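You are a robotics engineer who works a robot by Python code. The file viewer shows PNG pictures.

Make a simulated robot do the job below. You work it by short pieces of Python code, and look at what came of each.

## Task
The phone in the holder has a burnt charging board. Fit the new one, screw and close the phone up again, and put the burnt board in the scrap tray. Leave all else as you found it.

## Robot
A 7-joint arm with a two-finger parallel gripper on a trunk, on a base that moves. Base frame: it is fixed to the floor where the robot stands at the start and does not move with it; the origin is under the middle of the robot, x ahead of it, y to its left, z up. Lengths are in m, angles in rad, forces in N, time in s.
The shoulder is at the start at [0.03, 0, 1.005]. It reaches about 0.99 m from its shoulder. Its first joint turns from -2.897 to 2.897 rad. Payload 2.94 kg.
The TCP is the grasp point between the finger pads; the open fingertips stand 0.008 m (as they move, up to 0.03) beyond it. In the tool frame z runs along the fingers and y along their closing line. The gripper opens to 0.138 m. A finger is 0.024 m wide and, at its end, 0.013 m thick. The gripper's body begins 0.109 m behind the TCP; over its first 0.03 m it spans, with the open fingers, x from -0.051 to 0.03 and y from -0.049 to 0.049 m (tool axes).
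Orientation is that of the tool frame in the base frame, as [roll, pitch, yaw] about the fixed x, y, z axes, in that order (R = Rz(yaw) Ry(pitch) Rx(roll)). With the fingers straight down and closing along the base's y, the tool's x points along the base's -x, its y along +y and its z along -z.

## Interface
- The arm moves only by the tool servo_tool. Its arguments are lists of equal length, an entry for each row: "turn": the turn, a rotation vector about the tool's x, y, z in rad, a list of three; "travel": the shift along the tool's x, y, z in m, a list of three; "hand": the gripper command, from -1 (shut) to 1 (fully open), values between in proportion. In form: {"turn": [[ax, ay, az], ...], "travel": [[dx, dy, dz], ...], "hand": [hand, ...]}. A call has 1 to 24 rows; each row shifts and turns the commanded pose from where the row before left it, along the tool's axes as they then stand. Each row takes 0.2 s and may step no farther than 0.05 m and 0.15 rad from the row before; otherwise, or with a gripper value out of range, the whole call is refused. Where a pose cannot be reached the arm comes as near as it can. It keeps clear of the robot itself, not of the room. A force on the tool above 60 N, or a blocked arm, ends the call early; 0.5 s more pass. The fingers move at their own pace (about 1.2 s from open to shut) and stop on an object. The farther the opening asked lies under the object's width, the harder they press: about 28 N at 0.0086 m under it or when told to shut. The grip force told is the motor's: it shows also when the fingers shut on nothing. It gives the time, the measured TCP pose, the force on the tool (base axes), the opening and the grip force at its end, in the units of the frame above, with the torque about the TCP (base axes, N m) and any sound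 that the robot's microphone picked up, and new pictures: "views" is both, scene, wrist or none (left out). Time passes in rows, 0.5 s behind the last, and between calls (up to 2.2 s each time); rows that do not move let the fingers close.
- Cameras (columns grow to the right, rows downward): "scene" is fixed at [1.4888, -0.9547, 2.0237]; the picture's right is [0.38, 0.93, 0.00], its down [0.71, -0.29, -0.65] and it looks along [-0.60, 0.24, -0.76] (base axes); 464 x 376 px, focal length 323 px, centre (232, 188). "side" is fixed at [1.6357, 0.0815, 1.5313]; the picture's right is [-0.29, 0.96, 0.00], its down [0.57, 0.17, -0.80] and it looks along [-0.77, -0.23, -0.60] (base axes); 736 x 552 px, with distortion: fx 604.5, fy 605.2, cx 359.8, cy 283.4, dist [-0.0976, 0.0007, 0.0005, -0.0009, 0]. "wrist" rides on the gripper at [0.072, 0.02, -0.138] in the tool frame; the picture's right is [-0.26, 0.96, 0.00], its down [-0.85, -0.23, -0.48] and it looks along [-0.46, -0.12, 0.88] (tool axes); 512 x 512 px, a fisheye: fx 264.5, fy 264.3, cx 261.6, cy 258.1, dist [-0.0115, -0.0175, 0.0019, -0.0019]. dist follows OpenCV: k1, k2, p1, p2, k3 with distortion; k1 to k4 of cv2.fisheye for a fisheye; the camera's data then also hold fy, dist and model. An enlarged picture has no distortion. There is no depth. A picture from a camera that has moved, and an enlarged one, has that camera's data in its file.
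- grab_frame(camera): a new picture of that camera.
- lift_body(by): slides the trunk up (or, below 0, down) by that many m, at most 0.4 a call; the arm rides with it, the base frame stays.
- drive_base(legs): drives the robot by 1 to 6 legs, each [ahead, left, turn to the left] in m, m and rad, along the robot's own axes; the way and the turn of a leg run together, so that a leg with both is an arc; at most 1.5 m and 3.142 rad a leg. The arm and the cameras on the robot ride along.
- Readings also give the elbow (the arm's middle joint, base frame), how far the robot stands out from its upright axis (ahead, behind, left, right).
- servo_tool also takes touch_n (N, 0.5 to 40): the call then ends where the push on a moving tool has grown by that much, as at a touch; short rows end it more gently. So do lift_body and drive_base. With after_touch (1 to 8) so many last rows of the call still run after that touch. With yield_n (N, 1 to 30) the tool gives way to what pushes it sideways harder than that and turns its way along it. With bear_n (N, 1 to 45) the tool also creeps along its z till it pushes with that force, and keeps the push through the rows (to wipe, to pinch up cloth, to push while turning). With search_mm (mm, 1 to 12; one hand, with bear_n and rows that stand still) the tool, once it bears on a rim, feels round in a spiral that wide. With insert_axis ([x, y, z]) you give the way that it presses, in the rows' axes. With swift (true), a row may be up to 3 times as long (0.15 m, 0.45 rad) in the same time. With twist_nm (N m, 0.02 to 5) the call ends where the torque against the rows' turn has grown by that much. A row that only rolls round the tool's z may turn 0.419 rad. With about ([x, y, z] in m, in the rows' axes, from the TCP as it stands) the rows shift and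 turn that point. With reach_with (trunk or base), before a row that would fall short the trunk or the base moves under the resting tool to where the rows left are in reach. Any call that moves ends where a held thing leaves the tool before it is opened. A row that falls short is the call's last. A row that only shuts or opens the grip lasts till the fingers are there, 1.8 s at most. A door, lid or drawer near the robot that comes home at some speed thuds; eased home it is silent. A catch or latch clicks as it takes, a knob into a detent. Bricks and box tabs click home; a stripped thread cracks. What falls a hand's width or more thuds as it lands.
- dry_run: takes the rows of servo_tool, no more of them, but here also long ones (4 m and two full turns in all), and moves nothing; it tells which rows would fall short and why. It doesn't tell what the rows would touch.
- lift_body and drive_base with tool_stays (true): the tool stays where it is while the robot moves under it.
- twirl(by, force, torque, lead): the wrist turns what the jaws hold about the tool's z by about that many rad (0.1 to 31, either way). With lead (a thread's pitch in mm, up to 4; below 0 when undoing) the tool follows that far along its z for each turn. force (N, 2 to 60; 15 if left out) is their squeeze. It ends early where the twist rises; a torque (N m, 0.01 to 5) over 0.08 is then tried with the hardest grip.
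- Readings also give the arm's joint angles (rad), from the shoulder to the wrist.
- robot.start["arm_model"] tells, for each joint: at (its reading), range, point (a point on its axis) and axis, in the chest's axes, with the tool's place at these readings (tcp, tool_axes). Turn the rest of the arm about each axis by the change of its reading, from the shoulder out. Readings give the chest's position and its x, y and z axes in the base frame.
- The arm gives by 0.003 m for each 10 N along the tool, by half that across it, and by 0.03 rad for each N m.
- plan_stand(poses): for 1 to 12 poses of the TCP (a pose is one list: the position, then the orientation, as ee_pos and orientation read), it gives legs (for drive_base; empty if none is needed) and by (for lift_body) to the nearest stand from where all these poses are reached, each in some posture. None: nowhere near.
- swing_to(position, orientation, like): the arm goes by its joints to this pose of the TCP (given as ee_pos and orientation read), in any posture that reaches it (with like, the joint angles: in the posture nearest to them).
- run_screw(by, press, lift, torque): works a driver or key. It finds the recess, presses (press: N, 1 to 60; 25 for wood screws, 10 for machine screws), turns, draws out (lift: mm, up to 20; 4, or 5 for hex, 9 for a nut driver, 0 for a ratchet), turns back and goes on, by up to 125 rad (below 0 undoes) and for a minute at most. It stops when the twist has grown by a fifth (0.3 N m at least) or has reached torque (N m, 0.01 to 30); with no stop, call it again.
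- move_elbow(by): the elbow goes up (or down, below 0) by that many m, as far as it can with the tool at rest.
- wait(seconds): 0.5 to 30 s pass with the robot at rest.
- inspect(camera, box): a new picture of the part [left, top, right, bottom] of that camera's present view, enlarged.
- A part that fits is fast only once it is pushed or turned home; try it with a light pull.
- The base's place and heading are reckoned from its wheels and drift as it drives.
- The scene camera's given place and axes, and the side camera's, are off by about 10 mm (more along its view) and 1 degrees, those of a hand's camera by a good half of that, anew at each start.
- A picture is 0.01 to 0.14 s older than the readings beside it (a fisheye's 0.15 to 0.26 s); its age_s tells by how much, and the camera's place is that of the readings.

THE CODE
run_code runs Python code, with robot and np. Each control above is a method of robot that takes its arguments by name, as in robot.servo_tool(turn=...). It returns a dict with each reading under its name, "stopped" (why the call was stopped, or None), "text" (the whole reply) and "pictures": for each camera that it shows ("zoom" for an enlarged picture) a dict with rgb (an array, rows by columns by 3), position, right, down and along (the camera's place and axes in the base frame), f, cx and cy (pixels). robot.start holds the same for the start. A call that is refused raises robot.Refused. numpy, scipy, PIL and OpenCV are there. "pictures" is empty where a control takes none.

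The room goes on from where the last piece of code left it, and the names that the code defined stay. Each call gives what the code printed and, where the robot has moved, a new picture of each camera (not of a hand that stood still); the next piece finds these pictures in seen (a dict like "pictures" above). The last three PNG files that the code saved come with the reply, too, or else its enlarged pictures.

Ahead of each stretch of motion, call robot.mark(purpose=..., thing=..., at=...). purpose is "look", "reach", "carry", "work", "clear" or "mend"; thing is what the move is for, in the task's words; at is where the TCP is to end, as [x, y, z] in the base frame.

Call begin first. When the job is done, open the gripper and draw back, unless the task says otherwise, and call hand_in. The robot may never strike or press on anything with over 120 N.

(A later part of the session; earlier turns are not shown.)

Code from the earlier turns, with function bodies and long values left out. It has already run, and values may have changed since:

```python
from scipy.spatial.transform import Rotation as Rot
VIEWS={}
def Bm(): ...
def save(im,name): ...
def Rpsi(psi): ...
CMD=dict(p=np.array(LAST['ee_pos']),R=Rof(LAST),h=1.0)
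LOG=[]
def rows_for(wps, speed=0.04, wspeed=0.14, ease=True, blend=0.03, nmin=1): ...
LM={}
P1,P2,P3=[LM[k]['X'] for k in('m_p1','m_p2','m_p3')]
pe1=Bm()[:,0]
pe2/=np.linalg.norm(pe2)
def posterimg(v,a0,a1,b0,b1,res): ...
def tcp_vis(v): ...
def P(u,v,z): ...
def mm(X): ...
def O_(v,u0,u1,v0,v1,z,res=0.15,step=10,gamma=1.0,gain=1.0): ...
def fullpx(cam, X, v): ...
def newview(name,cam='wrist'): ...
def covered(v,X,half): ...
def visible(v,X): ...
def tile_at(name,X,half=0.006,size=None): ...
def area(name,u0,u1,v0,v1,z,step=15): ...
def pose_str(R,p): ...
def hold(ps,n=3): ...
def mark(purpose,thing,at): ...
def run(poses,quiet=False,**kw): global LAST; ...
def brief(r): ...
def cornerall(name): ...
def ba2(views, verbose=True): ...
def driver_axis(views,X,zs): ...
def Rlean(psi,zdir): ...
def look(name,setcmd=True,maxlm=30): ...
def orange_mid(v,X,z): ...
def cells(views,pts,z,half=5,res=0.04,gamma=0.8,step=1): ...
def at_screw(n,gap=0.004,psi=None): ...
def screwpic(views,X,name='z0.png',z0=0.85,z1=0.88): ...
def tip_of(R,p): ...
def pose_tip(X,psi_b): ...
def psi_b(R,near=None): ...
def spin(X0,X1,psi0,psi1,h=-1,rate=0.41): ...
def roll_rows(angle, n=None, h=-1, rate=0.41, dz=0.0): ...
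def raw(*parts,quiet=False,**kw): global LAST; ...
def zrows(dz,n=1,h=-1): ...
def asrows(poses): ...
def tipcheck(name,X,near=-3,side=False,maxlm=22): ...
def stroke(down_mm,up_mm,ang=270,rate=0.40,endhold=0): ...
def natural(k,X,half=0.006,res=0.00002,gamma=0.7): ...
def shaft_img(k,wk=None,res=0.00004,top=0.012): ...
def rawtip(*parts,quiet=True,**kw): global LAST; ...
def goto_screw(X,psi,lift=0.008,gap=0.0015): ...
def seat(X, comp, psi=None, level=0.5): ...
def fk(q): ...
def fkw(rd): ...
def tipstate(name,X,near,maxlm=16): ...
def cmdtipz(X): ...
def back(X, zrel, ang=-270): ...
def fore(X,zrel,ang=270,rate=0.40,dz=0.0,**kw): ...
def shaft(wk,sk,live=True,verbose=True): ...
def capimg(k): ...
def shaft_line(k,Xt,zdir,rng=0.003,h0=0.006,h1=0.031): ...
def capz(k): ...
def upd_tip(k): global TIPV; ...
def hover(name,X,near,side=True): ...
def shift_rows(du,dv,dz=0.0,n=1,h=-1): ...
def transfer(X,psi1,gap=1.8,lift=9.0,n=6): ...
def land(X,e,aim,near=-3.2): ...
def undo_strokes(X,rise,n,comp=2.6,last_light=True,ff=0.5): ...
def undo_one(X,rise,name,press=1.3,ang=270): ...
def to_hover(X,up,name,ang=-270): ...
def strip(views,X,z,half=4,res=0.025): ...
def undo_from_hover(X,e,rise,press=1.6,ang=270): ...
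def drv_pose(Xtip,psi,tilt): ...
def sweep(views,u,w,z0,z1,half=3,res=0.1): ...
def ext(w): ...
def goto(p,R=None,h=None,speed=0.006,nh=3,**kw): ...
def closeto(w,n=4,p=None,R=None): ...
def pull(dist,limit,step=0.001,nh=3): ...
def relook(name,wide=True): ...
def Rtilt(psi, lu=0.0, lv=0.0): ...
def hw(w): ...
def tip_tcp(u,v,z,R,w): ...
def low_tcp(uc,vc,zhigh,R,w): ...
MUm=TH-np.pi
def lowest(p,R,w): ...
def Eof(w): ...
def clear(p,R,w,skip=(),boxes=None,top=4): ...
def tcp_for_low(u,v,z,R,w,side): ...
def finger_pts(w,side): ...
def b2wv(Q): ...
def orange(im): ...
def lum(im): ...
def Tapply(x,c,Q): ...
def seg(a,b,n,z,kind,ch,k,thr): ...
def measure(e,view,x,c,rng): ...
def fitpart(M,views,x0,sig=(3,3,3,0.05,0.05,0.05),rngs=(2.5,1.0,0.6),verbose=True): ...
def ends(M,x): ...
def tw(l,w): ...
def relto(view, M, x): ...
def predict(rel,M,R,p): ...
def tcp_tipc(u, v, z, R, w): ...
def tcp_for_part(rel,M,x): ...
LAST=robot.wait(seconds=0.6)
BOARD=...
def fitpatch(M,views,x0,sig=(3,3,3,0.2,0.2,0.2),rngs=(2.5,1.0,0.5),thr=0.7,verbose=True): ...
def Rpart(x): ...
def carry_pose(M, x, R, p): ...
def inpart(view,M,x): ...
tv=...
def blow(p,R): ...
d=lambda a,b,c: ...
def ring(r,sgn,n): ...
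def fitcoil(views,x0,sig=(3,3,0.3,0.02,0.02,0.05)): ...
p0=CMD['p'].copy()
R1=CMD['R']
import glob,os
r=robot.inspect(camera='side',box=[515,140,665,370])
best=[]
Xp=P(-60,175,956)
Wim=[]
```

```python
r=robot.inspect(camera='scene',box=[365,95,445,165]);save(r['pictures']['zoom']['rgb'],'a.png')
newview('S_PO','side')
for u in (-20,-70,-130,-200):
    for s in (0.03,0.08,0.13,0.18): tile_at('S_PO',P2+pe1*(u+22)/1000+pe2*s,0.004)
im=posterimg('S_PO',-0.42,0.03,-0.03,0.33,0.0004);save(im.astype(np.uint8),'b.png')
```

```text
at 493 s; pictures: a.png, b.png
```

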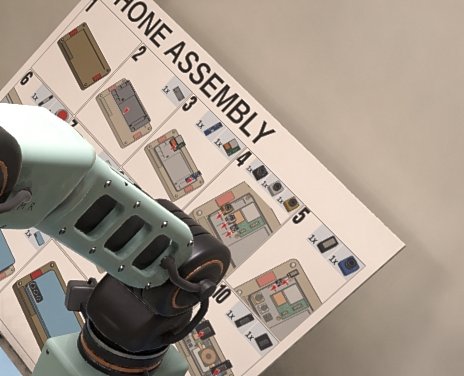

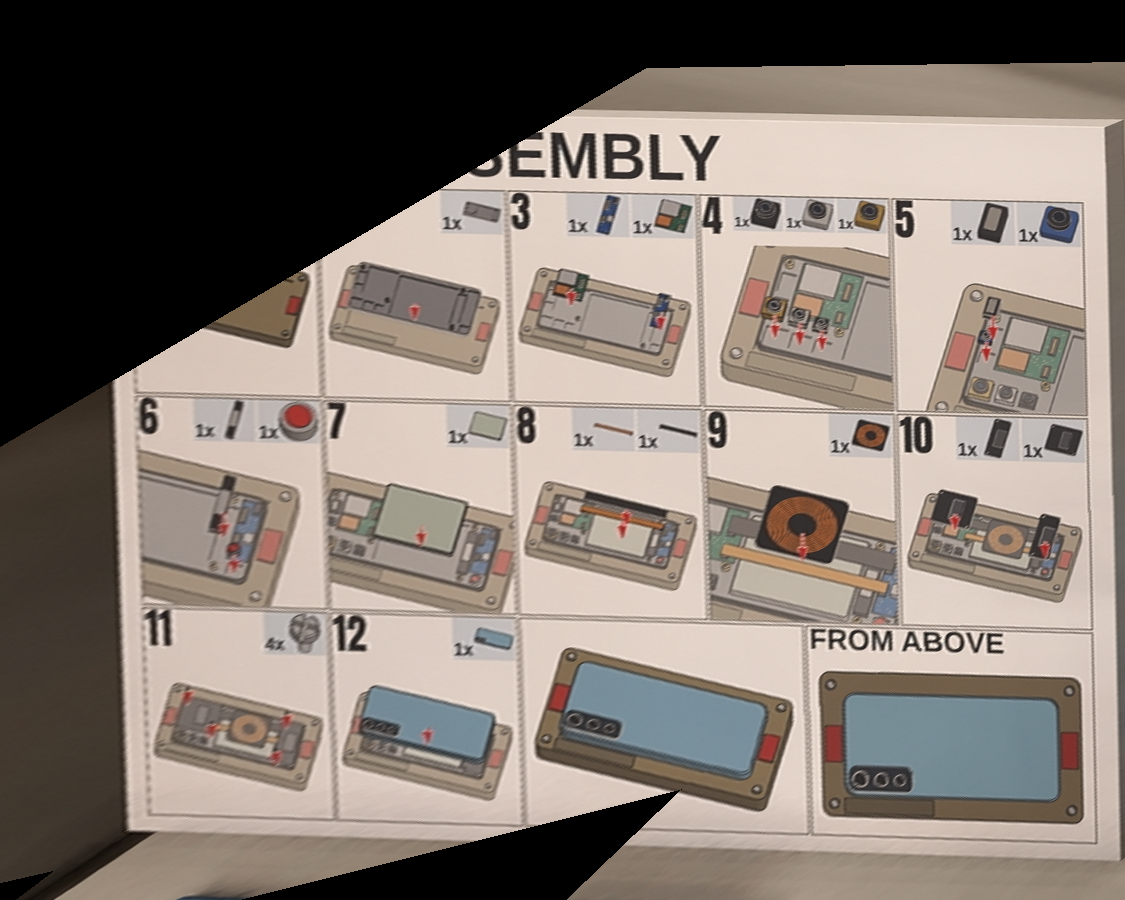

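```python
SUBM=dict(c=np.array([67.0,0,857.1]),ref='Z1',pts={'S1':[58.23,31.02,857.1],'S2':[58.18,-30.76,857.1]},
  f=[(73,2,858.25,2.6),(73,-2,858.25,2.6),(67.3,3,858.25,2.2),(67.3,-3,858.25,2.2),(63.2,14.8,858.2,2),(77.2,14.8,858.2,1.6),(63.2,-15,858.2,2),(77.2,-15,858.2,1.6)],
  e=seg((54,-28),(54,28),(-1,0),857.0,'any',lum,12,0.04)+seg((80,-28),(80,28),(1,0),857.0,'any',lum,12,0.04)+seg((59,35.2),(75,35.2),(0,1),857.0,'any',lum,4,0.04)+seg((59,-35.2),(75,-35.2),(0,-1),857.0,'any',lum,4,0.04))
MAINM=dict(c=np.array([-54.65,9.15,857.1]),ref='MA1',pts={'M1':[-32.97,-12.79,857.1],'M2':[-76.39,30.5,857.1]},
  f=[(-49,12,858.25,2.6),(-49,7,858.25,2.6),(-54.6,12,858.25,2.2),(-54.6,6.5,858.25,2.2),(-58.6,24.2,858.2,2),(-44.6,24.2,858.2,2),(-58.6,-5.8,858.2,2),(-44.6,-5.8,858.2,2)],
  e=seg((-80.2,-11),(-80.2,26),(-1,0),857.0,'any',lum,8,0.04)+seg((-29.1,-8),(-29.1,29),(1,0),857.0,'any',lum,8,0.04)+seg((-72,35.2),(-35,35.2),(0,1),857.0,'any',lum,8,0.04)+seg((-74,-16.9),(-38,-16.9),(0,-1),857.0,'any',lum,8,0.04))
for k in ('Z1','Z2','SUB_home'):
    try: fitpatch(SUBM,[k],np.zeros(6),sig=(2,2,0.1,0.003,0.003,0.03));fitpart(SUBM,[k],np.zeros(6),sig=(2,2,0.1,0.003,0.003,0.03))
    except Exception as e: print(k,e)
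for k in ('Z1','MA1','MA2','MAIN_home'):
    try: fitpatch(MAINM,[k],np.zeros(6),sig=(2,2,0.1,0.003,0.003,0.03));fitpart(MAINM,[k],np.zeros(6),sig=(2,2,0.1,0.003,0.003,0.03))
    except Exception as e: print(k,e)
area('S_PO',228,260,78,152,845.5,step=20);area('S_PO',152,206,168,222,845.5,step=25)
x0=np.array([176.8,115.8,-11.6,0,0,0])
xs_=fitpatch(SUBM,['SUB_rest','S_PO'],x0,sig=(2,2,0.3,0.01,0.01,0.03));xs=fitpart(SUBM,['SUB_rest','S_PO'],xs_,sig=(2,2,0.3,0.01,0.01,0.03));fitpart(SUBM,['S_PO'],xs,sig=(2,2,0.03,0.001,0.001,0.03))
x0=np.array([233.7,185.7,-11.6,0,0,0])
xm_=fitpatch(MAINM,['MAIN_rest','S_PO'],x0,sig=(2,2,0.3,0.01,0.01,0.03));xm=fitpart(MAINM,['MAIN_rest','S_PO'],xm_,sig=(2,2,0.3,0.01,0.01,0.03));fitpart(MAINM,['S_PO'],xm,sig=(2,2,0.03,0.001,0.001,0.03))
save(np.array(O_('S_PO',145,270,70,230,845.5,res=0.16,step=10,gamma=0.6)),'a.png')
```

```text
patchfit {'Z1': 8} med 0.01 t [ 0. -0. -0.] rot mrad [-0.  0.  0.] sd [0.05 0.02 0.1 ] [2.8 2.9 2.1]
  fit {'Z1': 30} med 0.089 t [0.43 0.23 0.02] rot mrad [-0.2 -0.8  2.9] sd [0.06 0.04 0.1 ] [2.9 3.  1.8]
  patchfit {'Z2': 8} med 0.37 t [-0.02 -0.01  0.02] rot mrad [-0.1 -0.3 -0.1] sd [0.05 0.03 0.1 ] [2.8 2.9 2.3]
  fit {'Z2': 23} med 0.026 t [0.3  0.42 0.02] rot mrad [-0.  -1.2  0.7] sd [0.06 0.07 0.1 ] [3. 3. 2.]
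  patchfit {'SUB_home': 8} med 0.25 t [ 0.01 -0.    0.02] rot mrad [-0.3 -0.1 -0.4] sd [0.05 0.03 0.1 ] [2.8 2.8 2.2]
  fit {'SUB_home': 31} med 0.305 t [ 0.3  -0.35  0.04] rot mrad [ 0.1 -1.7  1.4] sd [0.06 0.07 0.1 ] [2.9 3.  1.9]
  patchfit {'Z1': 6} med 0.13 t [ 0.06 -0.01 -0.01] rot mrad [ 0.1 -0.   1.2] sd [0.03 0.03 0.1 ] [3.  3.  3.4]
  fit {'Z1': 19} med 0.036 t [0.04 0.18 0.07] rot mrad [-0.6 -0.9  1.6] sd [0.05 0.03 0.08] [2.9 2.7 1.8]
  patchfit {'MA1': 8} med 0.01 t [ 0.  0. -0.] rot mrad [-0.  0. -0.] sd [0.03 0.05 0.1 ] [2.6 2.9 1.8]
  fit {'MA1': 26} med 0.018 t [-0.78 -0.15  0.04] rot mrad [ 2.4 -1.  -1.4] sd [0.03 0.04 0.1 ] [3.  2.9 1.6]
  patchfit {'MA2': 8} med 0.30 t [-0.01  0.03  0.  ] rot mrad [ 1.  -0.1 -0.3] sd [0.03 0.05 0.1 ] [2.6 2.9 2. ]
  fit {'MA2': 22} med 0.028 t [-0.04  0.48  0.08] rot mrad [ 0.  -3.4 -1.6] sd [0.03 0.07 0.08] [2.9 2.4 1.6]
  patchfit {'MAIN_home': 8} med 0.25 t [-0.11  0.01 -0.01] rot mrad [ 0.5 -0.1  8.8] sd [0.08 0.03 0.1 ] [2.9 2.9 3.5]
  fit {'MAIN_home': 23} med 0.196 t [-0.97  0.78  0.04] rot mrad [-1.7 -2.5 45.5] sd [0.07 0.04 0.09] [2.8 2.  2. ]
  patchfit {'SUB_rest': 8, 'S_PO': 6} med 0.61 t [176.78 115.88 -11.46] rot mrad [-1.8 -2.8  3. ] sd [0.03 0.02 0.06] [5.1 6.9 2.5]
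  fit {'SUB_rest': 32, 'S_PO': 32} med 0.082 t [176.74 116.03 -11.48] rot mrad [-2.  -1.9  2.9] sd [0.02 0.03 0.03] [1.9 2.3 1. ]
  fit {'S_PO': 32} med 0.106 t [176.77 115.91 -11.48] rot mrad [-2.  -1.1  3.4] sd [0.05 0.07 0.03] [1.  1.  2.3]
  patchfit {'MAIN_rest': 8, 'S_PO': 6} med 0.35 t [233.64 185.65 -11.43] rot mrad [ 2.1 -3.6 11.7] sd [0.04 0.03 0.05] [4.7 6.7 3.1]
  fit {'MAIN_rest': 32, 'S_PO': 32} med 0.029 t [233.64 185.71 -11.57] rot mrad [ 1.1 -0.3  8.6] sd [0.03 0.03 0.03] [2.  1.4 1.3]
  fit {'S_PO': 32} med 0.012 t [233.64 185.66 -11.57] rot mrad [ 1.1 -0.3  8.2] sd [0.05 0.04 0.03] [1.  0.9 2.5]
at 493 s; pictures: a.png
```

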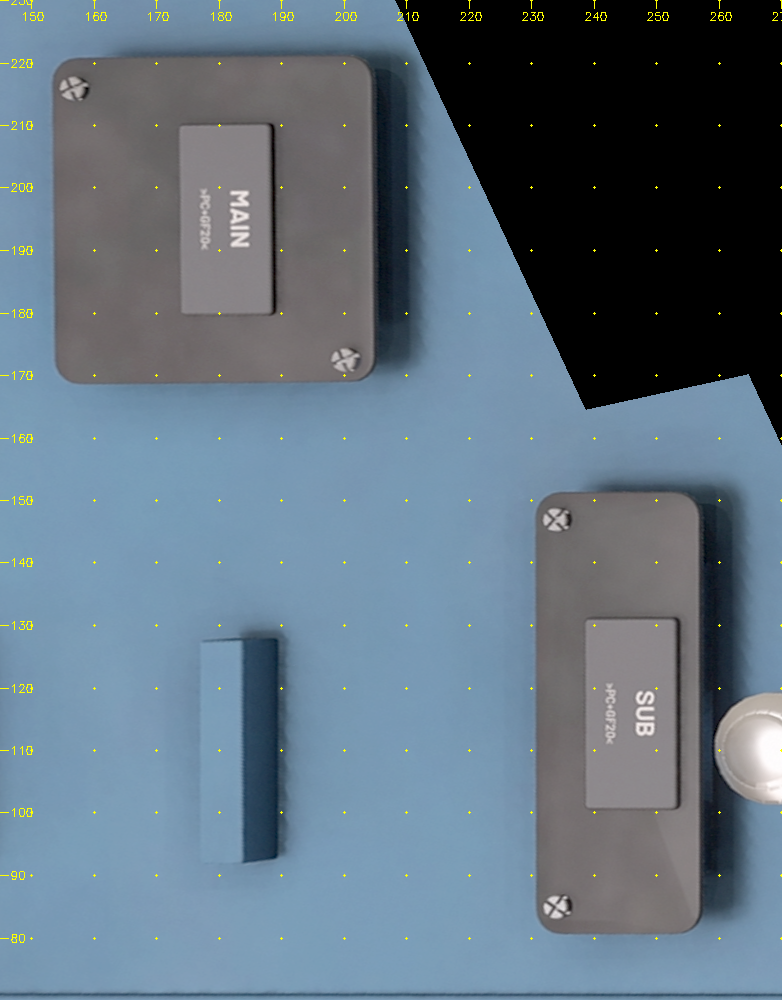

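```python
xs=np.array([176.77,115.92,-11.48,0,0,0.003])
R,p=tcp_vis('IC6');CMD.update(p=p,R=R)
Rg=Rpsi(MUm+0.003);pg=P(244.0,115.92,875.3);ph=pg+d(0,0,8.5);print(Eof(70.8),Eof(77))
mark('reach','SUB plate',pg)
ps=rows_for([(p+d(4,2,15),R,hw(20)),(P(228,109,903),Rg,hw(77)),(ph,Rg,hw(77))],speed=0.028,blend=0.014)
print(len(ps),[mm(q[0]).round(0).tolist() for q in ps])
run(hold(ps))
look('IS1');newview('S_IS1','side')
area('IS1',228,260,78,152,845.5,step=13)
fitpatch(SUBM,['IS1'],xs,sig=(2,2,0.05,0.003,0.003,0.03))
area('S_IS1',-14,40,-20,34,857,step=25)
save(tv('IS1'),'a.png')
r=robot.inspect(camera='side',box=[410,290,510,385]);save(r['pictures']['zoom']['rgb'],'b.png')
```

```text
33.28942107095439 32.47748492105471
12 [[17.0, 9.0, 903.0], [38.0, 19.0, 906.0], [62.0, 31.0, 906.0], [86.0, 42.0, 905.0], [109.0, 53.0, 905.0], [133.0, 64.0, 905.0], [157.0, 75.0, 904.0], [180.0, 87.0, 904.0], [204.0, 98.0, 903.0], [227.0, 108.0, 901.0], [239.0, 114.0, 890.0], [244.0, 116.0, 884.0]]
t 496.2 b [245.1 113.7 882.5] F [-0.6, -0.3, 0.3] T [-0.05, 0.0, 0.01] w 0.0769 ff 0.2 q [0.161, 0.482, -0.159, 1.644, 0.087, 1.021, 1.182] chest z 1.0048 stop 
    mean force : [-0.03, 0.0, 0.05]
   meas-cmd mm [ 1.15 -2.22 -1.3 ] mrad [-0.4  0.  -8.8]
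 pnp IS1 27 rms 1.26 d [ 1.    0.12  2.44 -0.97  1.08  0.27] sd [0.51 0.99 0.25 0.05 0.05 0.08]
  tcp [243.61 114.91 883.39] psi 3.1407 lean(u,v) [-1.3  0.7] mrad | vis-cmd [-0.39 -1.01 -0.41] [ 0.7  1.3 -3.9]
  patchfit {'IS1': 8} med 0.39 t [176.78 115.84 -11.48] rot mrad [-0.  -0.2  2.8] sd [0.03 0.02 0.05] [2.8 2.9 2.2]
at 496 s; pictures: scene, wrist, side, a.png, b.png
```

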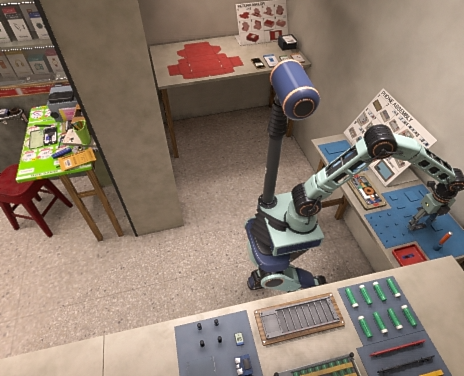

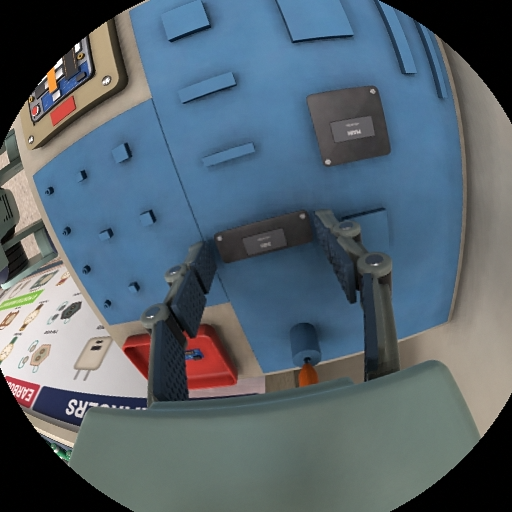

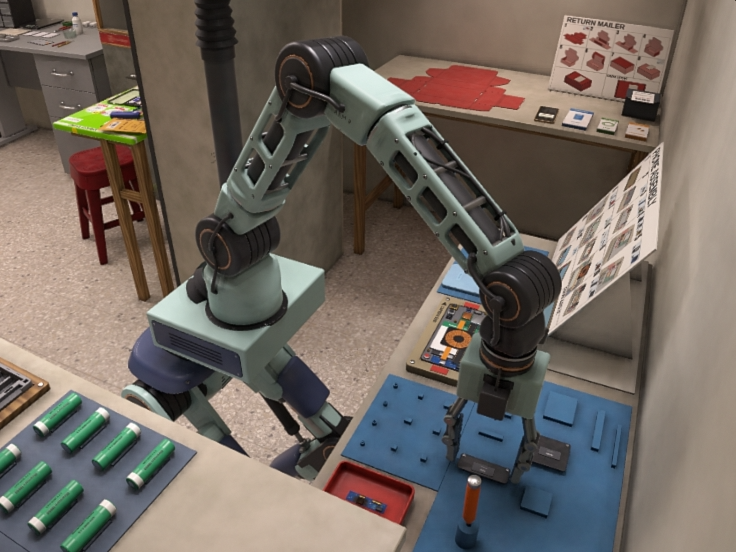

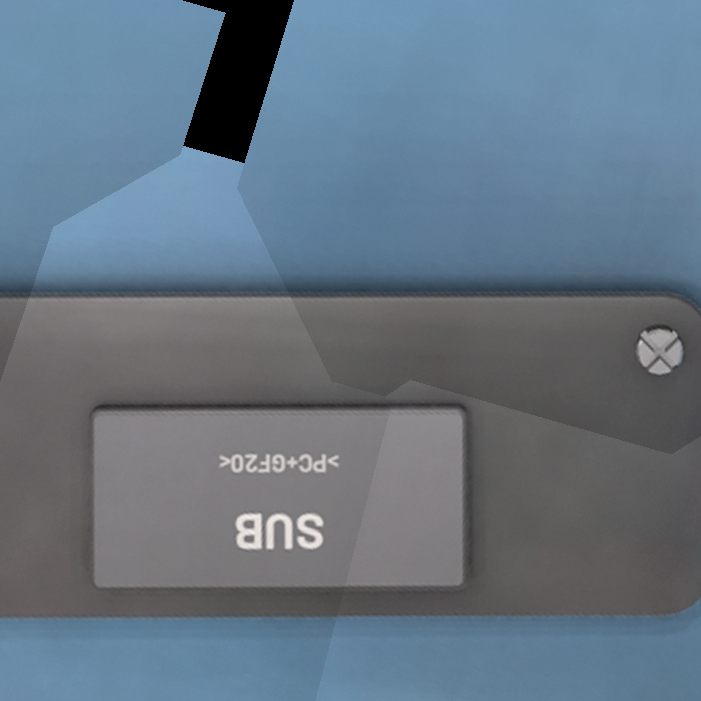

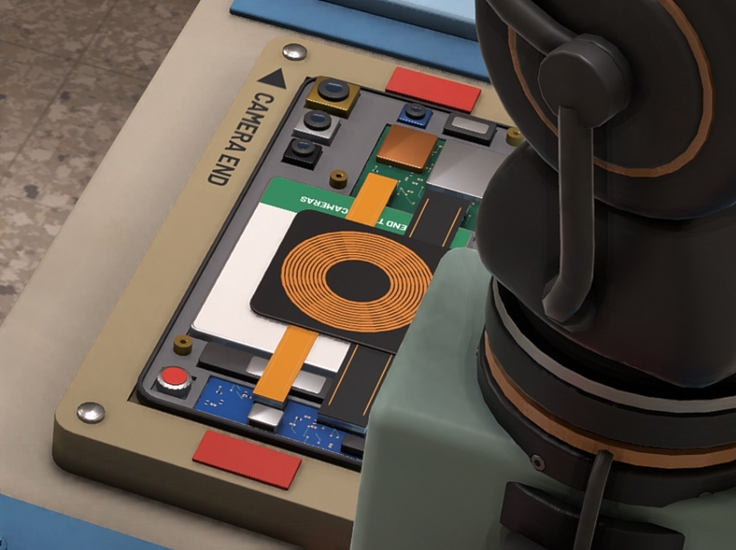

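```python
try:
    area('S_IS1',64,80,-20,15,852,step=12)
    xb=fitpatch(BOARD,['IW1','S_IS1','S_IC1','S_IW8b'],np.zeros(6),sig=(2,2,2,0.05,0.05,0.05))
except Exception as e: print(e)
pg=P(244.0,115.85,875.55)
goto(pg,Rg,speed=0.005,touch_n=4)
look('IS2',setcmd=False)
R,p=tcp_vis('IS2');print(np.round((p-pg)@Bm()*1000,2))
save(tv('IS2'),'a.png')
```

```text
patchfit {'IW1': 6, 'S_IS1': 6, 'S_IC1': 9, 'S_IW8b': 9} med 0.68 t [-0.05 -0.02 -0.04] rot mrad [-3.   4.  -4.7] sd [0.03 0.03 0.07] [ 3.1 13.2  1.6]
t 497.8 b [245.2 115.9 874.8] F [-0.2, 0.0, -0.4] T [0.03, 0.01, -0.02] w 0.0769 ff 0.1 q [0.162, 0.497, -0.157, 1.644, 0.089, 1.005, 1.171] chest z 1.0048 stop 
    mean force : [0.2, -0.18, 0.07]
   meas-cmd mm [ 1.22  0.09 -0.75] mrad [-0.6 -0.   3.2]
 pnp IS2 26 rms 1.26 d [ 1.12  0.84  0.89 -1.22  1.24  0.47] sd [0.5  1.05 0.25 0.05 0.05 0.09]
  tcp [244.15 117.07 875.29] psi -3.1339 lean(u,v) [-1.3  0.6] mrad | vis-cmd [ 0.15  1.22 -0.26] [0.6 1.3 4.7]
[ 0.15  1.22 -0.26]
at 498 s; pictures: scene, wrist, side, a.png
```

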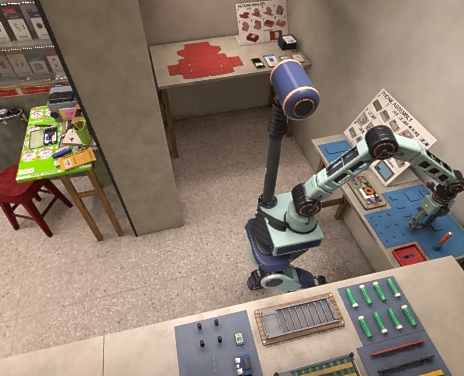

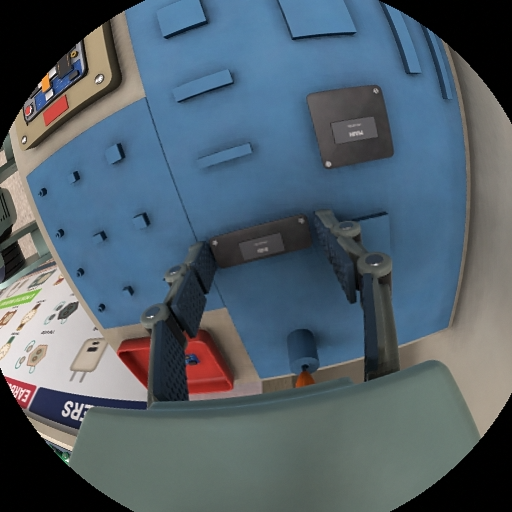

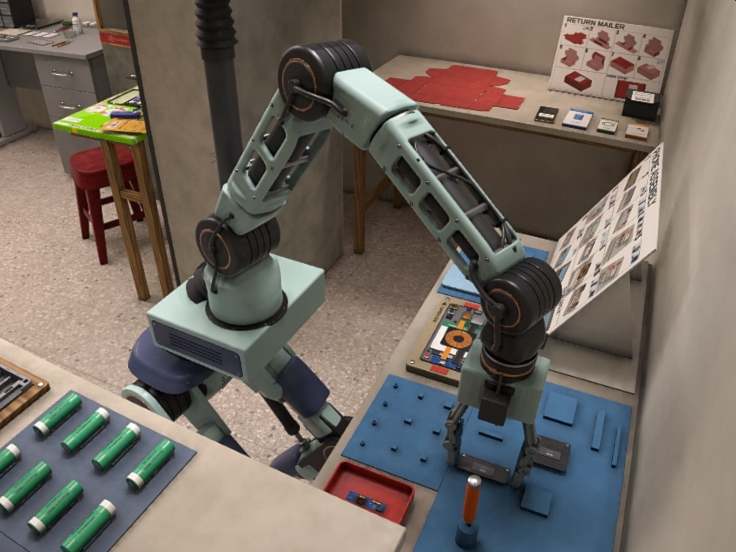

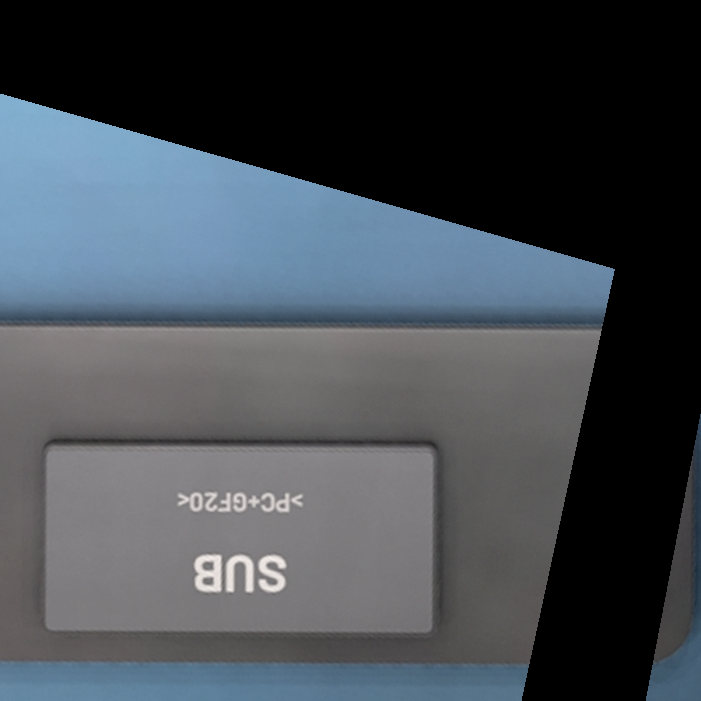

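```python
pc=CMD['p']+d(0,-1.1,0.1)
run([(pc,CMD['R'],CMD['h'])]*2+[(pc,CMD['R'],hw(63.5))]*5)
if 0.069<LAST['width']<0.073:
    look('IS3');area('IS3',228,260,78,152,845.5,step=13)
    xx=fitpatch(SUBM,['IS3'],xs,sig=(2,2,0.05,0.003,0.003,0.03));relS=relto('IS3',SUBM,xx)
    Rh,ph=tcp_for_part(relS,SUBM,np.array([0,0,8.0,0,0,0.]));print(pose_str(Rh,ph))
    mark('carry','SUB plate',ph-d(0,0,8))
    h=CMD['h'];b1=mm(ph);R=CMD['R']
    ps=rows_for([(P(242,115,901),R,h),(P(b1[0]+9,b1[1]+6,902),Rh,h),(ph,Rh,h)],speed=0.016,blend=0.01)
    print(len(ps),[mm(q[0]).round(0).tolist() for q in ps])
    run(hold(ps))
    look('IS4');newview('S_IS4','side')
    xp=predict(relS,SUBM,*tcp_vis('IS4'));print(np.round(xp,3))
    area('IS4',52,82,-36,36,857+xp[2],step=13);area('S_IS4',52,82,-36,36,857+xp[2],step=25)
    xx=fitpatch(SUBM,['IS4','S_IS4'],xp,sig=(2,2,0.5,0.01,0.01,0.03));ends(SUBM,xx)
    save(np.array(O_('IS4',45,90,-45,45,857.1+xp[2],res=0.1,step=10,gamma=0.6)),'a.png')
```

```text
t 499.5 b [245.4 114.9 875.1] F [-0.8, -0.1, 0.1] T [0.01, 0.01, 0.01] w 0.0709 ff 21.4 q [0.162, 0.494, -0.157, 1.649, 0.089, 1.004, 1.171] chest z 1.0048 stop 
    mean force : [0.15, 0.05, 0.12]
   meas-cmd mm [ 1.36  0.2  -0.55] mrad [0.6 0.  3.2]
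 pnp IS3 28 rms 1.27 d [ 0.97 -0.03  2.03 -1.39  1.61  0.06] sd [0.48 0.88 0.24 0.04 0.05 0.07]
  tcp [243.77 115.73 875.58] psi -3.1338 lean(u,v) [-0.5  0.9] mrad | vis-cmd [-0.23  0.98 -0.07] [0.9 0.5 4.8]
  patchfit {'IS3': 8} med 0.43 t [176.8  115.65 -11.48] rot mrad [ 0.7 -0.4 -0.6] sd [0.04 0.03 0.05] [2.8 2.9 2.4]
tcp [ 66.99   0.1  895.06] psi -3.1331 lean(u,v) [-0.9  0.2] mrad
17 [[243.0, 116.0, 883.0], [241.0, 114.0, 897.0], [231.0, 108.0, 901.0], [219.0, 100.0, 901.0], [206.0, 91.0, 901.0], [193.0, 83.0, 901.0], [180.0, 74.0, 901.0], [167.0, 66.0, 901.0], [155.0, 58.0, 902.0], [142.0, 49.0, 902.0], [129.0, 41.0, 902.0], [116.0, 33.0, 902.0], [104.0, 24.0, 902.0], [91.0, 16.0, 902.0], [78.0, 7.0, 902.0], [70.0, 2.0, 898.0], [67.0, 0.0, 895.0]]
t 503.6 b [ 67.   1. 894.] F [-0.4, 0.4, 0.1] T [0.05, -0.01, -0.01] w 0.0709 ff 21.8 q [-0.143, 0.126, -0.068, 2.121, 0.014, 0.902, 1.588] chest z 1.0048 stop 
    mean force : [-0.1, 0.03, 0.19]
   meas-cmd mm [-0.02  0.95 -1.06] mrad [-7.8  1.  -3.2]
 pnp IS4 29 rms 0.89 d [ 0.48 -2.17  2.44 -0.18  0.05  0.17] sd [0.53 0.4  0.17 0.03 0.04 0.04]
  tcp [ 67.44   0.93 894.46] psi -3.1334 lean(u,v) [-0.9 -6. ] mrad | vis-cmd [ 0.46  0.84 -0.6 ] [-6.2 -0.  -0.2]
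[ 0.46   0.649  7.402 -0.006 -0.    -0.   ]
  patchfit {'IS4': 8, 'S_IS4': 6} med 0.33 t [0.34 0.66 7.61] rot mrad [-1.9 -2.6  3.5] sd [0.03 0.02 0.06] [4.8 6.5 2.5]
     S1 [0.23 0.63 7.53]     S2 [0.44 0.63 7.65]
at 504 s; pictures: scene, wrist, side, a.png
```

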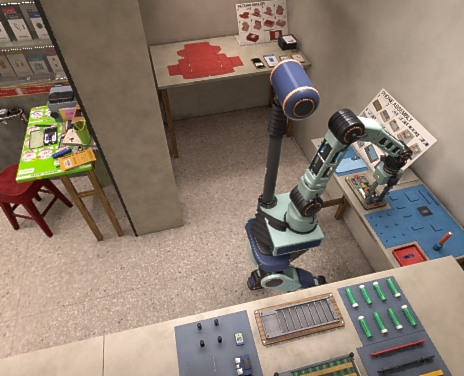

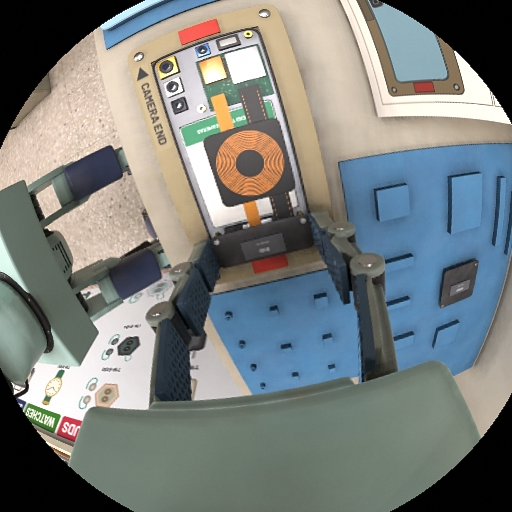

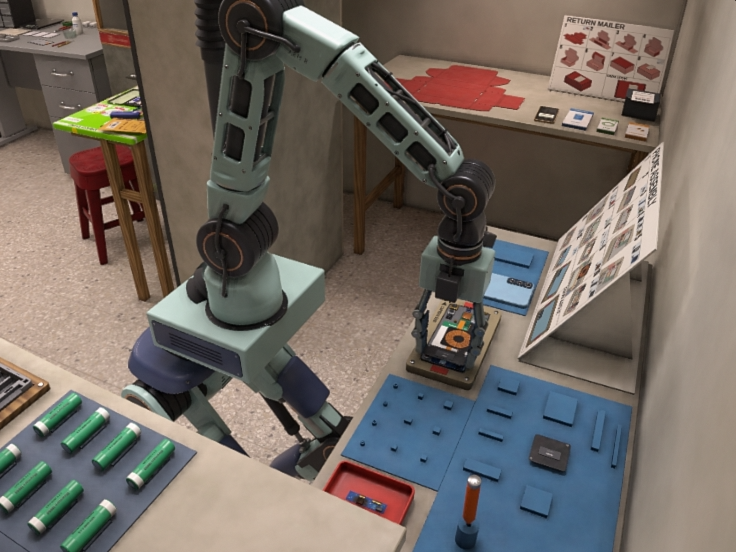

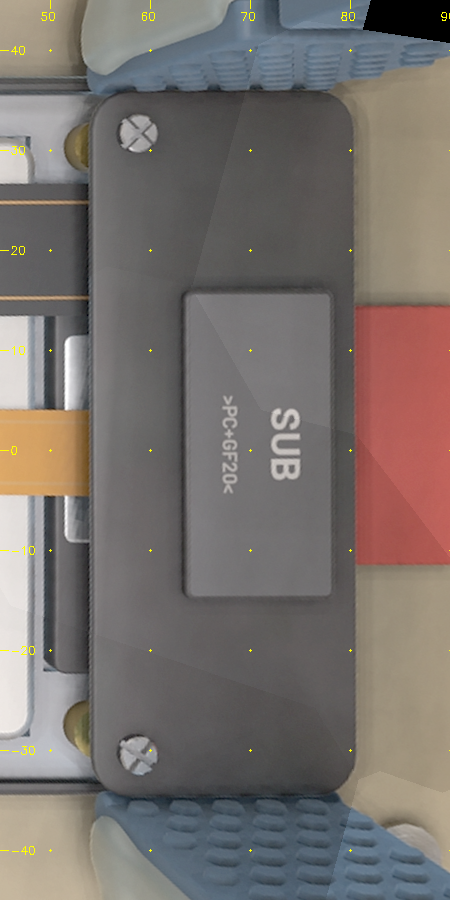

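```python
for n in LM:
    if n.startswith('k_sub'): LM[n]['off']=False
xx[3:5]=xp[3:5];relS=relto('IS4',SUBM,xx)
R1=Rot.from_rotvec([0,0,-0.002]).as_matrix()@CMD['R']
p1=CMD['p']+d(-0.4,-0.7,-4.0)
goto(p1,R1,speed=0.003,touch_n=3)
look('IS5',setcmd=False)
xp=predict(relS,SUBM,*tcp_vis('IS5'));print(np.round(xp,3));ends(SUBM,xp)
save(tv('IS5'),'a.png')
```

```text
t 505.0 b [ 68.1   0.2 893.3] F [0.0, -0.7, -0.5] T [0.0, 0.0, -0.01] w 0.0709 ff 22.1 q [-0.143, 0.127, -0.068, 2.128, 0.014, 0.894, 1.588] chest z 1.0048 stop 
    mean force : [0.1, 0.1, -0.04]
   meas-cmd mm [ 1.06 -0.02  2.84] mrad [-1.6  1.  -1. ]
 pnp IS5 29 rms 1.00 d [ 0.93 -1.91  2.09 -0.68  0.06 -0.92] sd [0.55 0.42 0.17 0.03 0.04 0.04]
  tcp [ 67.36  -0.04 891.91] psi -3.1335 lean(u,v) [-0.5 -6.3] mrad | vis-cmd [ 0.31 -0.27  1.46] [-0.3 -0.4  1.9]
[ 0.263 -0.325  5.068 -0.007 -0.     0.003]
     S1 [ 0.16 -0.35  4.86]     S2 [ 0.37 -0.35  5.27]
at 505 s; pictures: scene, wrist, side, a.png
```

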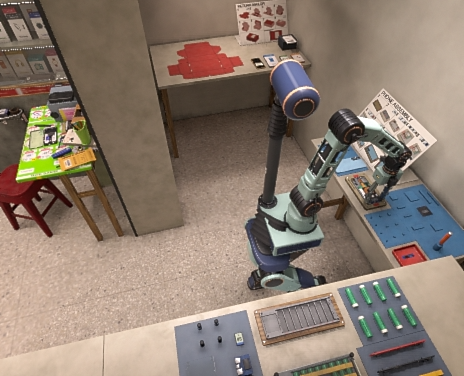

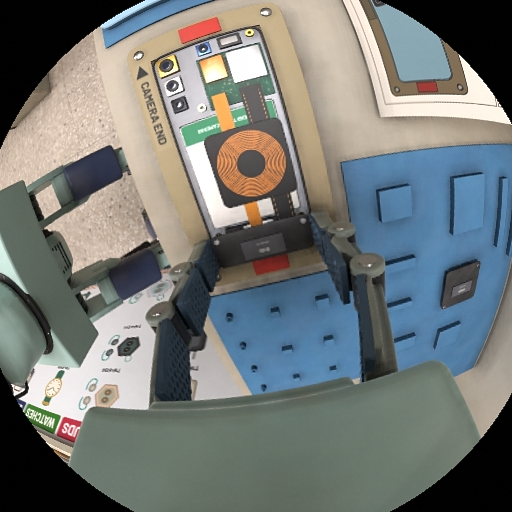

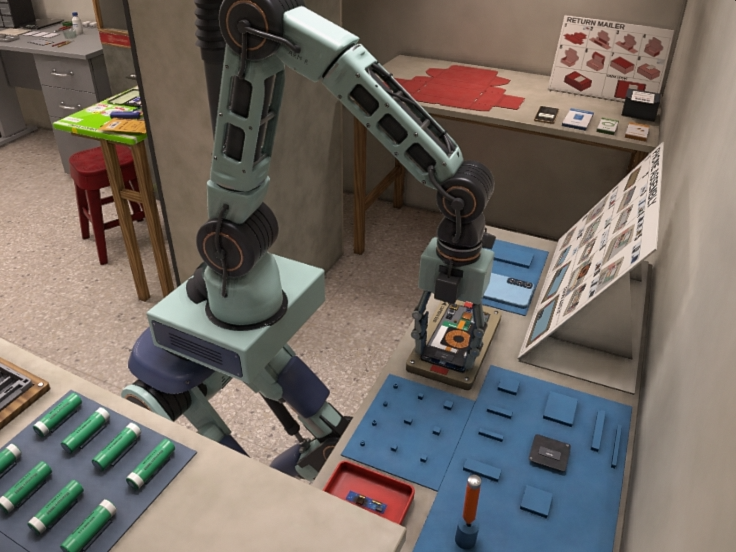

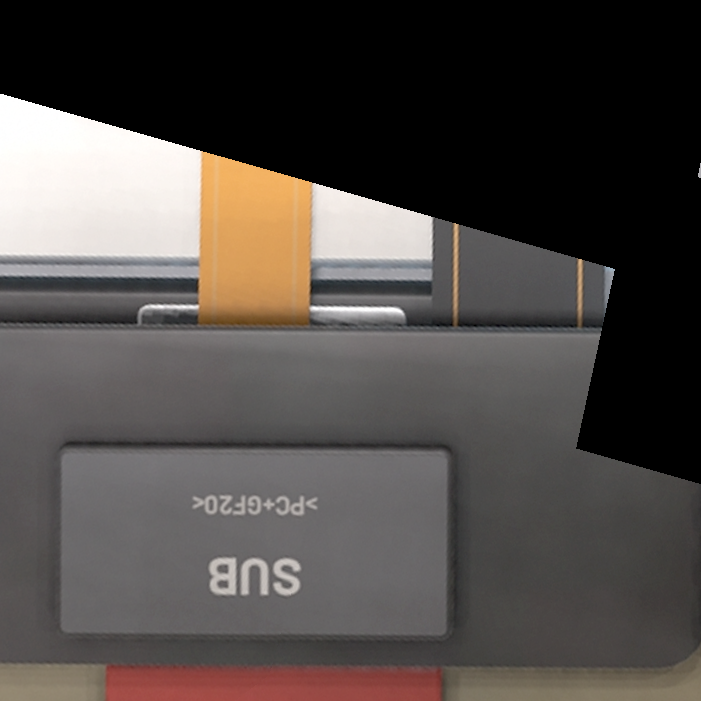

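```python
p1=CMD['p']+d(-0.2,0.2,-2.7)
goto(p1,CMD['R'],speed=0.0015,touch_n=3)
look('IS6',setcmd=False)
xp=predict(relS,SUBM,*tcp_vis('IS6'));print(np.round(xp,3));ends(SUBM,xp)
area('IS6',54,62,-34,34,860,step=62)
save(np.hstack([natural('IS6',P(58.2,v,860),0.006,0.00003) for v in (-30.8,31)]),'a.png')
```

```text
t 506.6 b [ 68.5   0.3 887.9] F [-0.3, 1.0, -0.9] T [-0.03, 0.01, -0.02] w 0.0709 ff 21.9 q [-0.143, 0.136, -0.068, 2.129, 0.014, 0.885, 1.588] chest z 1.0048 stop stopped in row 6: the force on the tool changed by as much as was asked; the commanded pose now lies on the ro
    mean force : [0.31, 0.59, -2.3]
   meas-cmd mm [ 1.63 -0.14 -0.13] mrad [-1.6  1.  -1. ]
 pnp IS6 28 rms 0.83 d [-0.1  -1.73  2.43 -0.73  0.47  0.01] sd [0.55 0.39 0.17 0.03 0.04 0.04]
  tcp [ 67.43   0.67 888.05] psi -3.1340 lean(u,v) [-0.4 -7.7] mrad | vis-cmd [0.57 0.26 0.02] [-1.7 -0.5  1.4]
[ 0.338  0.345  1.209 -0.008 -0.001  0.003]
     S1 [0.25 0.32 0.96]     S2 [0.43 0.32 1.45]
at 507 s; pictures: scene, wrist, side, a.png
```

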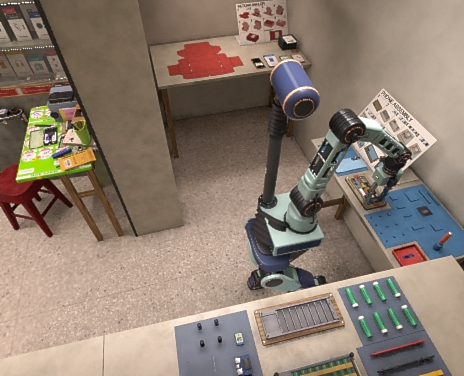

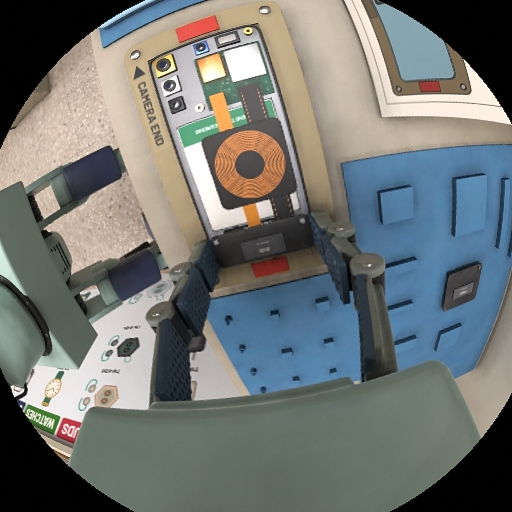

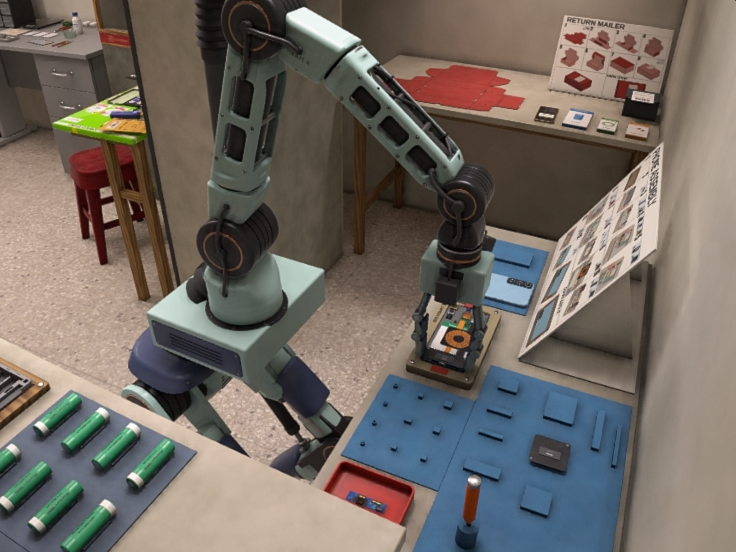

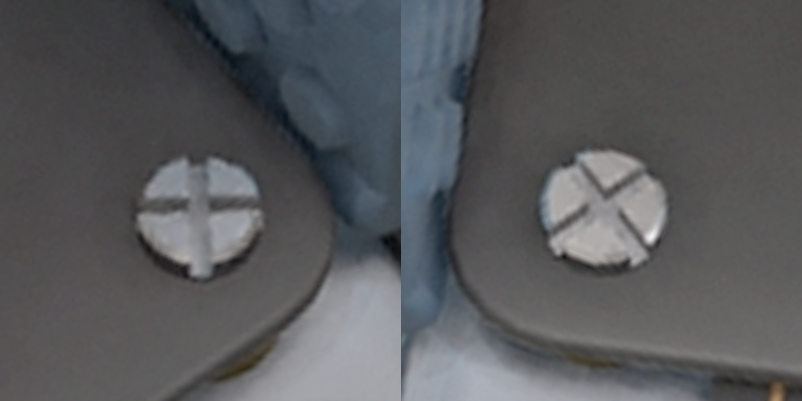

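```python
p0=CMD['p'].copy();R1=CMD['R'];h=CMD['h']
mark('work','SUB plate',tcp_vis('IS6')[1]-d(0,0,1.2))
run([(p0+d(0.2,-0.05,-z),R1,h) for z in np.arange(0.7,6.4,0.7)],touch_n=7)
look('IS7',setcmd=False)
xp=predict(relS,SUBM,*tcp_vis('IS7'));print(np.round(xp,3));ends(SUBM,xp)
area('IS7',52,82,-36,36,857,step=13)
fitpatch(SUBM,['IS7'],xp,sig=(2,2,0.2,0.01,0.01,0.03))
save(np.hstack([natural('IS7',P(58.2,v,859),0.006,0.00003) for v in (-30.8,31)]),'a.png')
```

```text
t 508.6 b [ 67.7  -0.3 885.8] F [0.0, -0.2, -0.8] T [0.01, 0.01, 0.02] w 0.0709 ff 22.0 q [-0.143, 0.136, -0.066, 2.133, 0.014, 0.88, 1.588] chest z 1.0047 stop stopped in row 7: the force on the tool changed by as much as was asked; the commanded pose now lies on the ro
   meas-cmd mm [ 0.6  -0.62  0.  ] mrad [ 0.4  0.1 -3. ]
 pnp IS7 29 rms 1.08 d [ 0.77 -1.94  3.69 -0.63  0.9   1.13] sd [0.55 0.4  0.18 0.03 0.04 0.04]
  tcp [ 67.17   0.42 887.02] psi -3.1335 lean(u,v) [-0.5 -5.3] mrad | vis-cmd [0.11 0.06 1.22] [ 0.7 -0.3  1.9]
[ 0.074  0.163  0.179 -0.005 -0.     0.003]
     S1 [-0.03  0.13  0.01]     S2 [0.18 0.13 0.34]
  patchfit {'IS7': 8} med 0.48 t [-0.03  0.19  0.2 ] rot mrad [-0.8 -1.   2.3] sd [0.09 0.03 0.18] [6.8 7.4 3.4]
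at 509 s; pictures: scene, wrist, side, a.png
```

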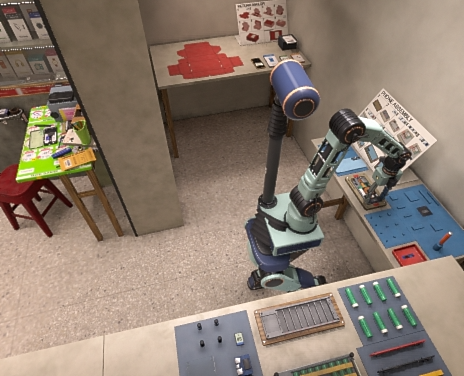

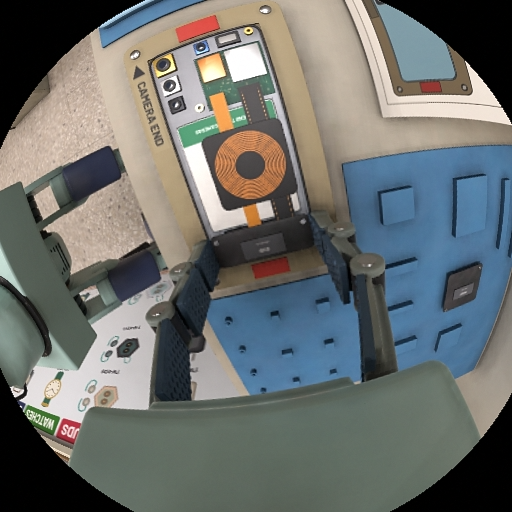

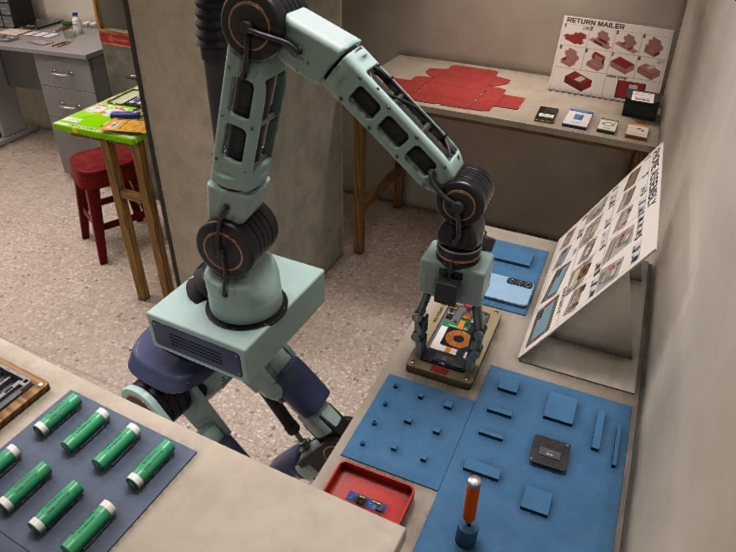

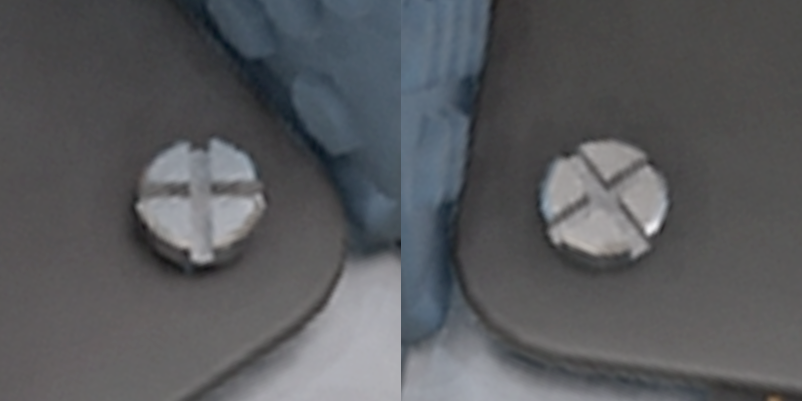

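```python
for l,_ in LOG[-2:]: print(l['text'][:1500]);print('---')
r=robot.wait(seconds=0.5);brief(r)
```

```text
clock: 506.6
ee_pos: [0.9046, 0.0059, 0.8879]
orientation: [-3.134, -0.002, 2.997]
wrist_force: [-0.3, 1.0, -0.9]
mean force: [0.31, 0.59, -2.3]
torque: [-0.03, 0.01, -0.02]
width: 0.0709
finger_force: 21.9
joint angles: [-0.143, 0.136, -0.068, 2.129, 0.014, 0.885, 1.588]
elbow: [0.8634, -0.2804, 1.3583]
joints allow a turn about the tool's z of: [1.396, -4.712]
trunk travel left (down, up): [-0.225, 0.228]
robot x, y, heading: [0.8568, -0.3934, 1.373]
stands out: [0.459, 0.283, 0.283, 0.283]
chest position: [0.8558, -0.3919, 1.0048]
chest axes: [[0.1934, 0.9811, -0.0001], [-0.9811, 0.1934, 0.0], [0.0, 0.0001, 1.0]]
stopped in row 6: the force on the tool changed by as much as was asked; the commanded pose now lies on the row's line, as far along as the tool got
---
clock: 508.6
ee_pos: [0.9037, 0.0055, 0.8858]
orientation: [-3.136, -0.001, 2.995]
wrist_force: [0.0, -0.2, -0.8]
torque: [0.01, 0.01, 0.02]
width: 0.0709
finger_force: 22.0
joint angles: [-0.143, 0.136, -0.066, 2.133, 0.014, 0.88, 1.588]
elbow: [0.8634, -0.2804, 1.3583]
joints allow a turn about the tool's z of: [1.396, -4.712]
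trunk travel left (down, up): [-0.226, 0.228]
robot x, y, heading: [0.8568, -0.3933, 1.373]
stands out: [0.458, 0.283, 0.283, 0.283]
chest position: [0.8558, -0.3919, 1.0047]
chest axes: [[0.1934, 0.9811, 0.0], [-0.9811, 0.1934, 0.0], [0.0, 0.0, 1.0]]
stopped in row 7: the force on the tool changed by as much as was asked; the commanded pose now lies on the row's line, as far along as the tool got
---
t 509.1 b [ 67.7  -0.4 885.8] F [0.2, -0.1, 0.0] T [0.01, -0.04, -0.02] w 0.0709 ff 21.8 q [-0.143, 0.136, -0.066, 2.133, 0.014, 0.88, 1.588] chest z 1.0048 stop 
    mean force : [0.15, -0.01, 0.16]
at 509 s; pictures: scene, wrist, side
```

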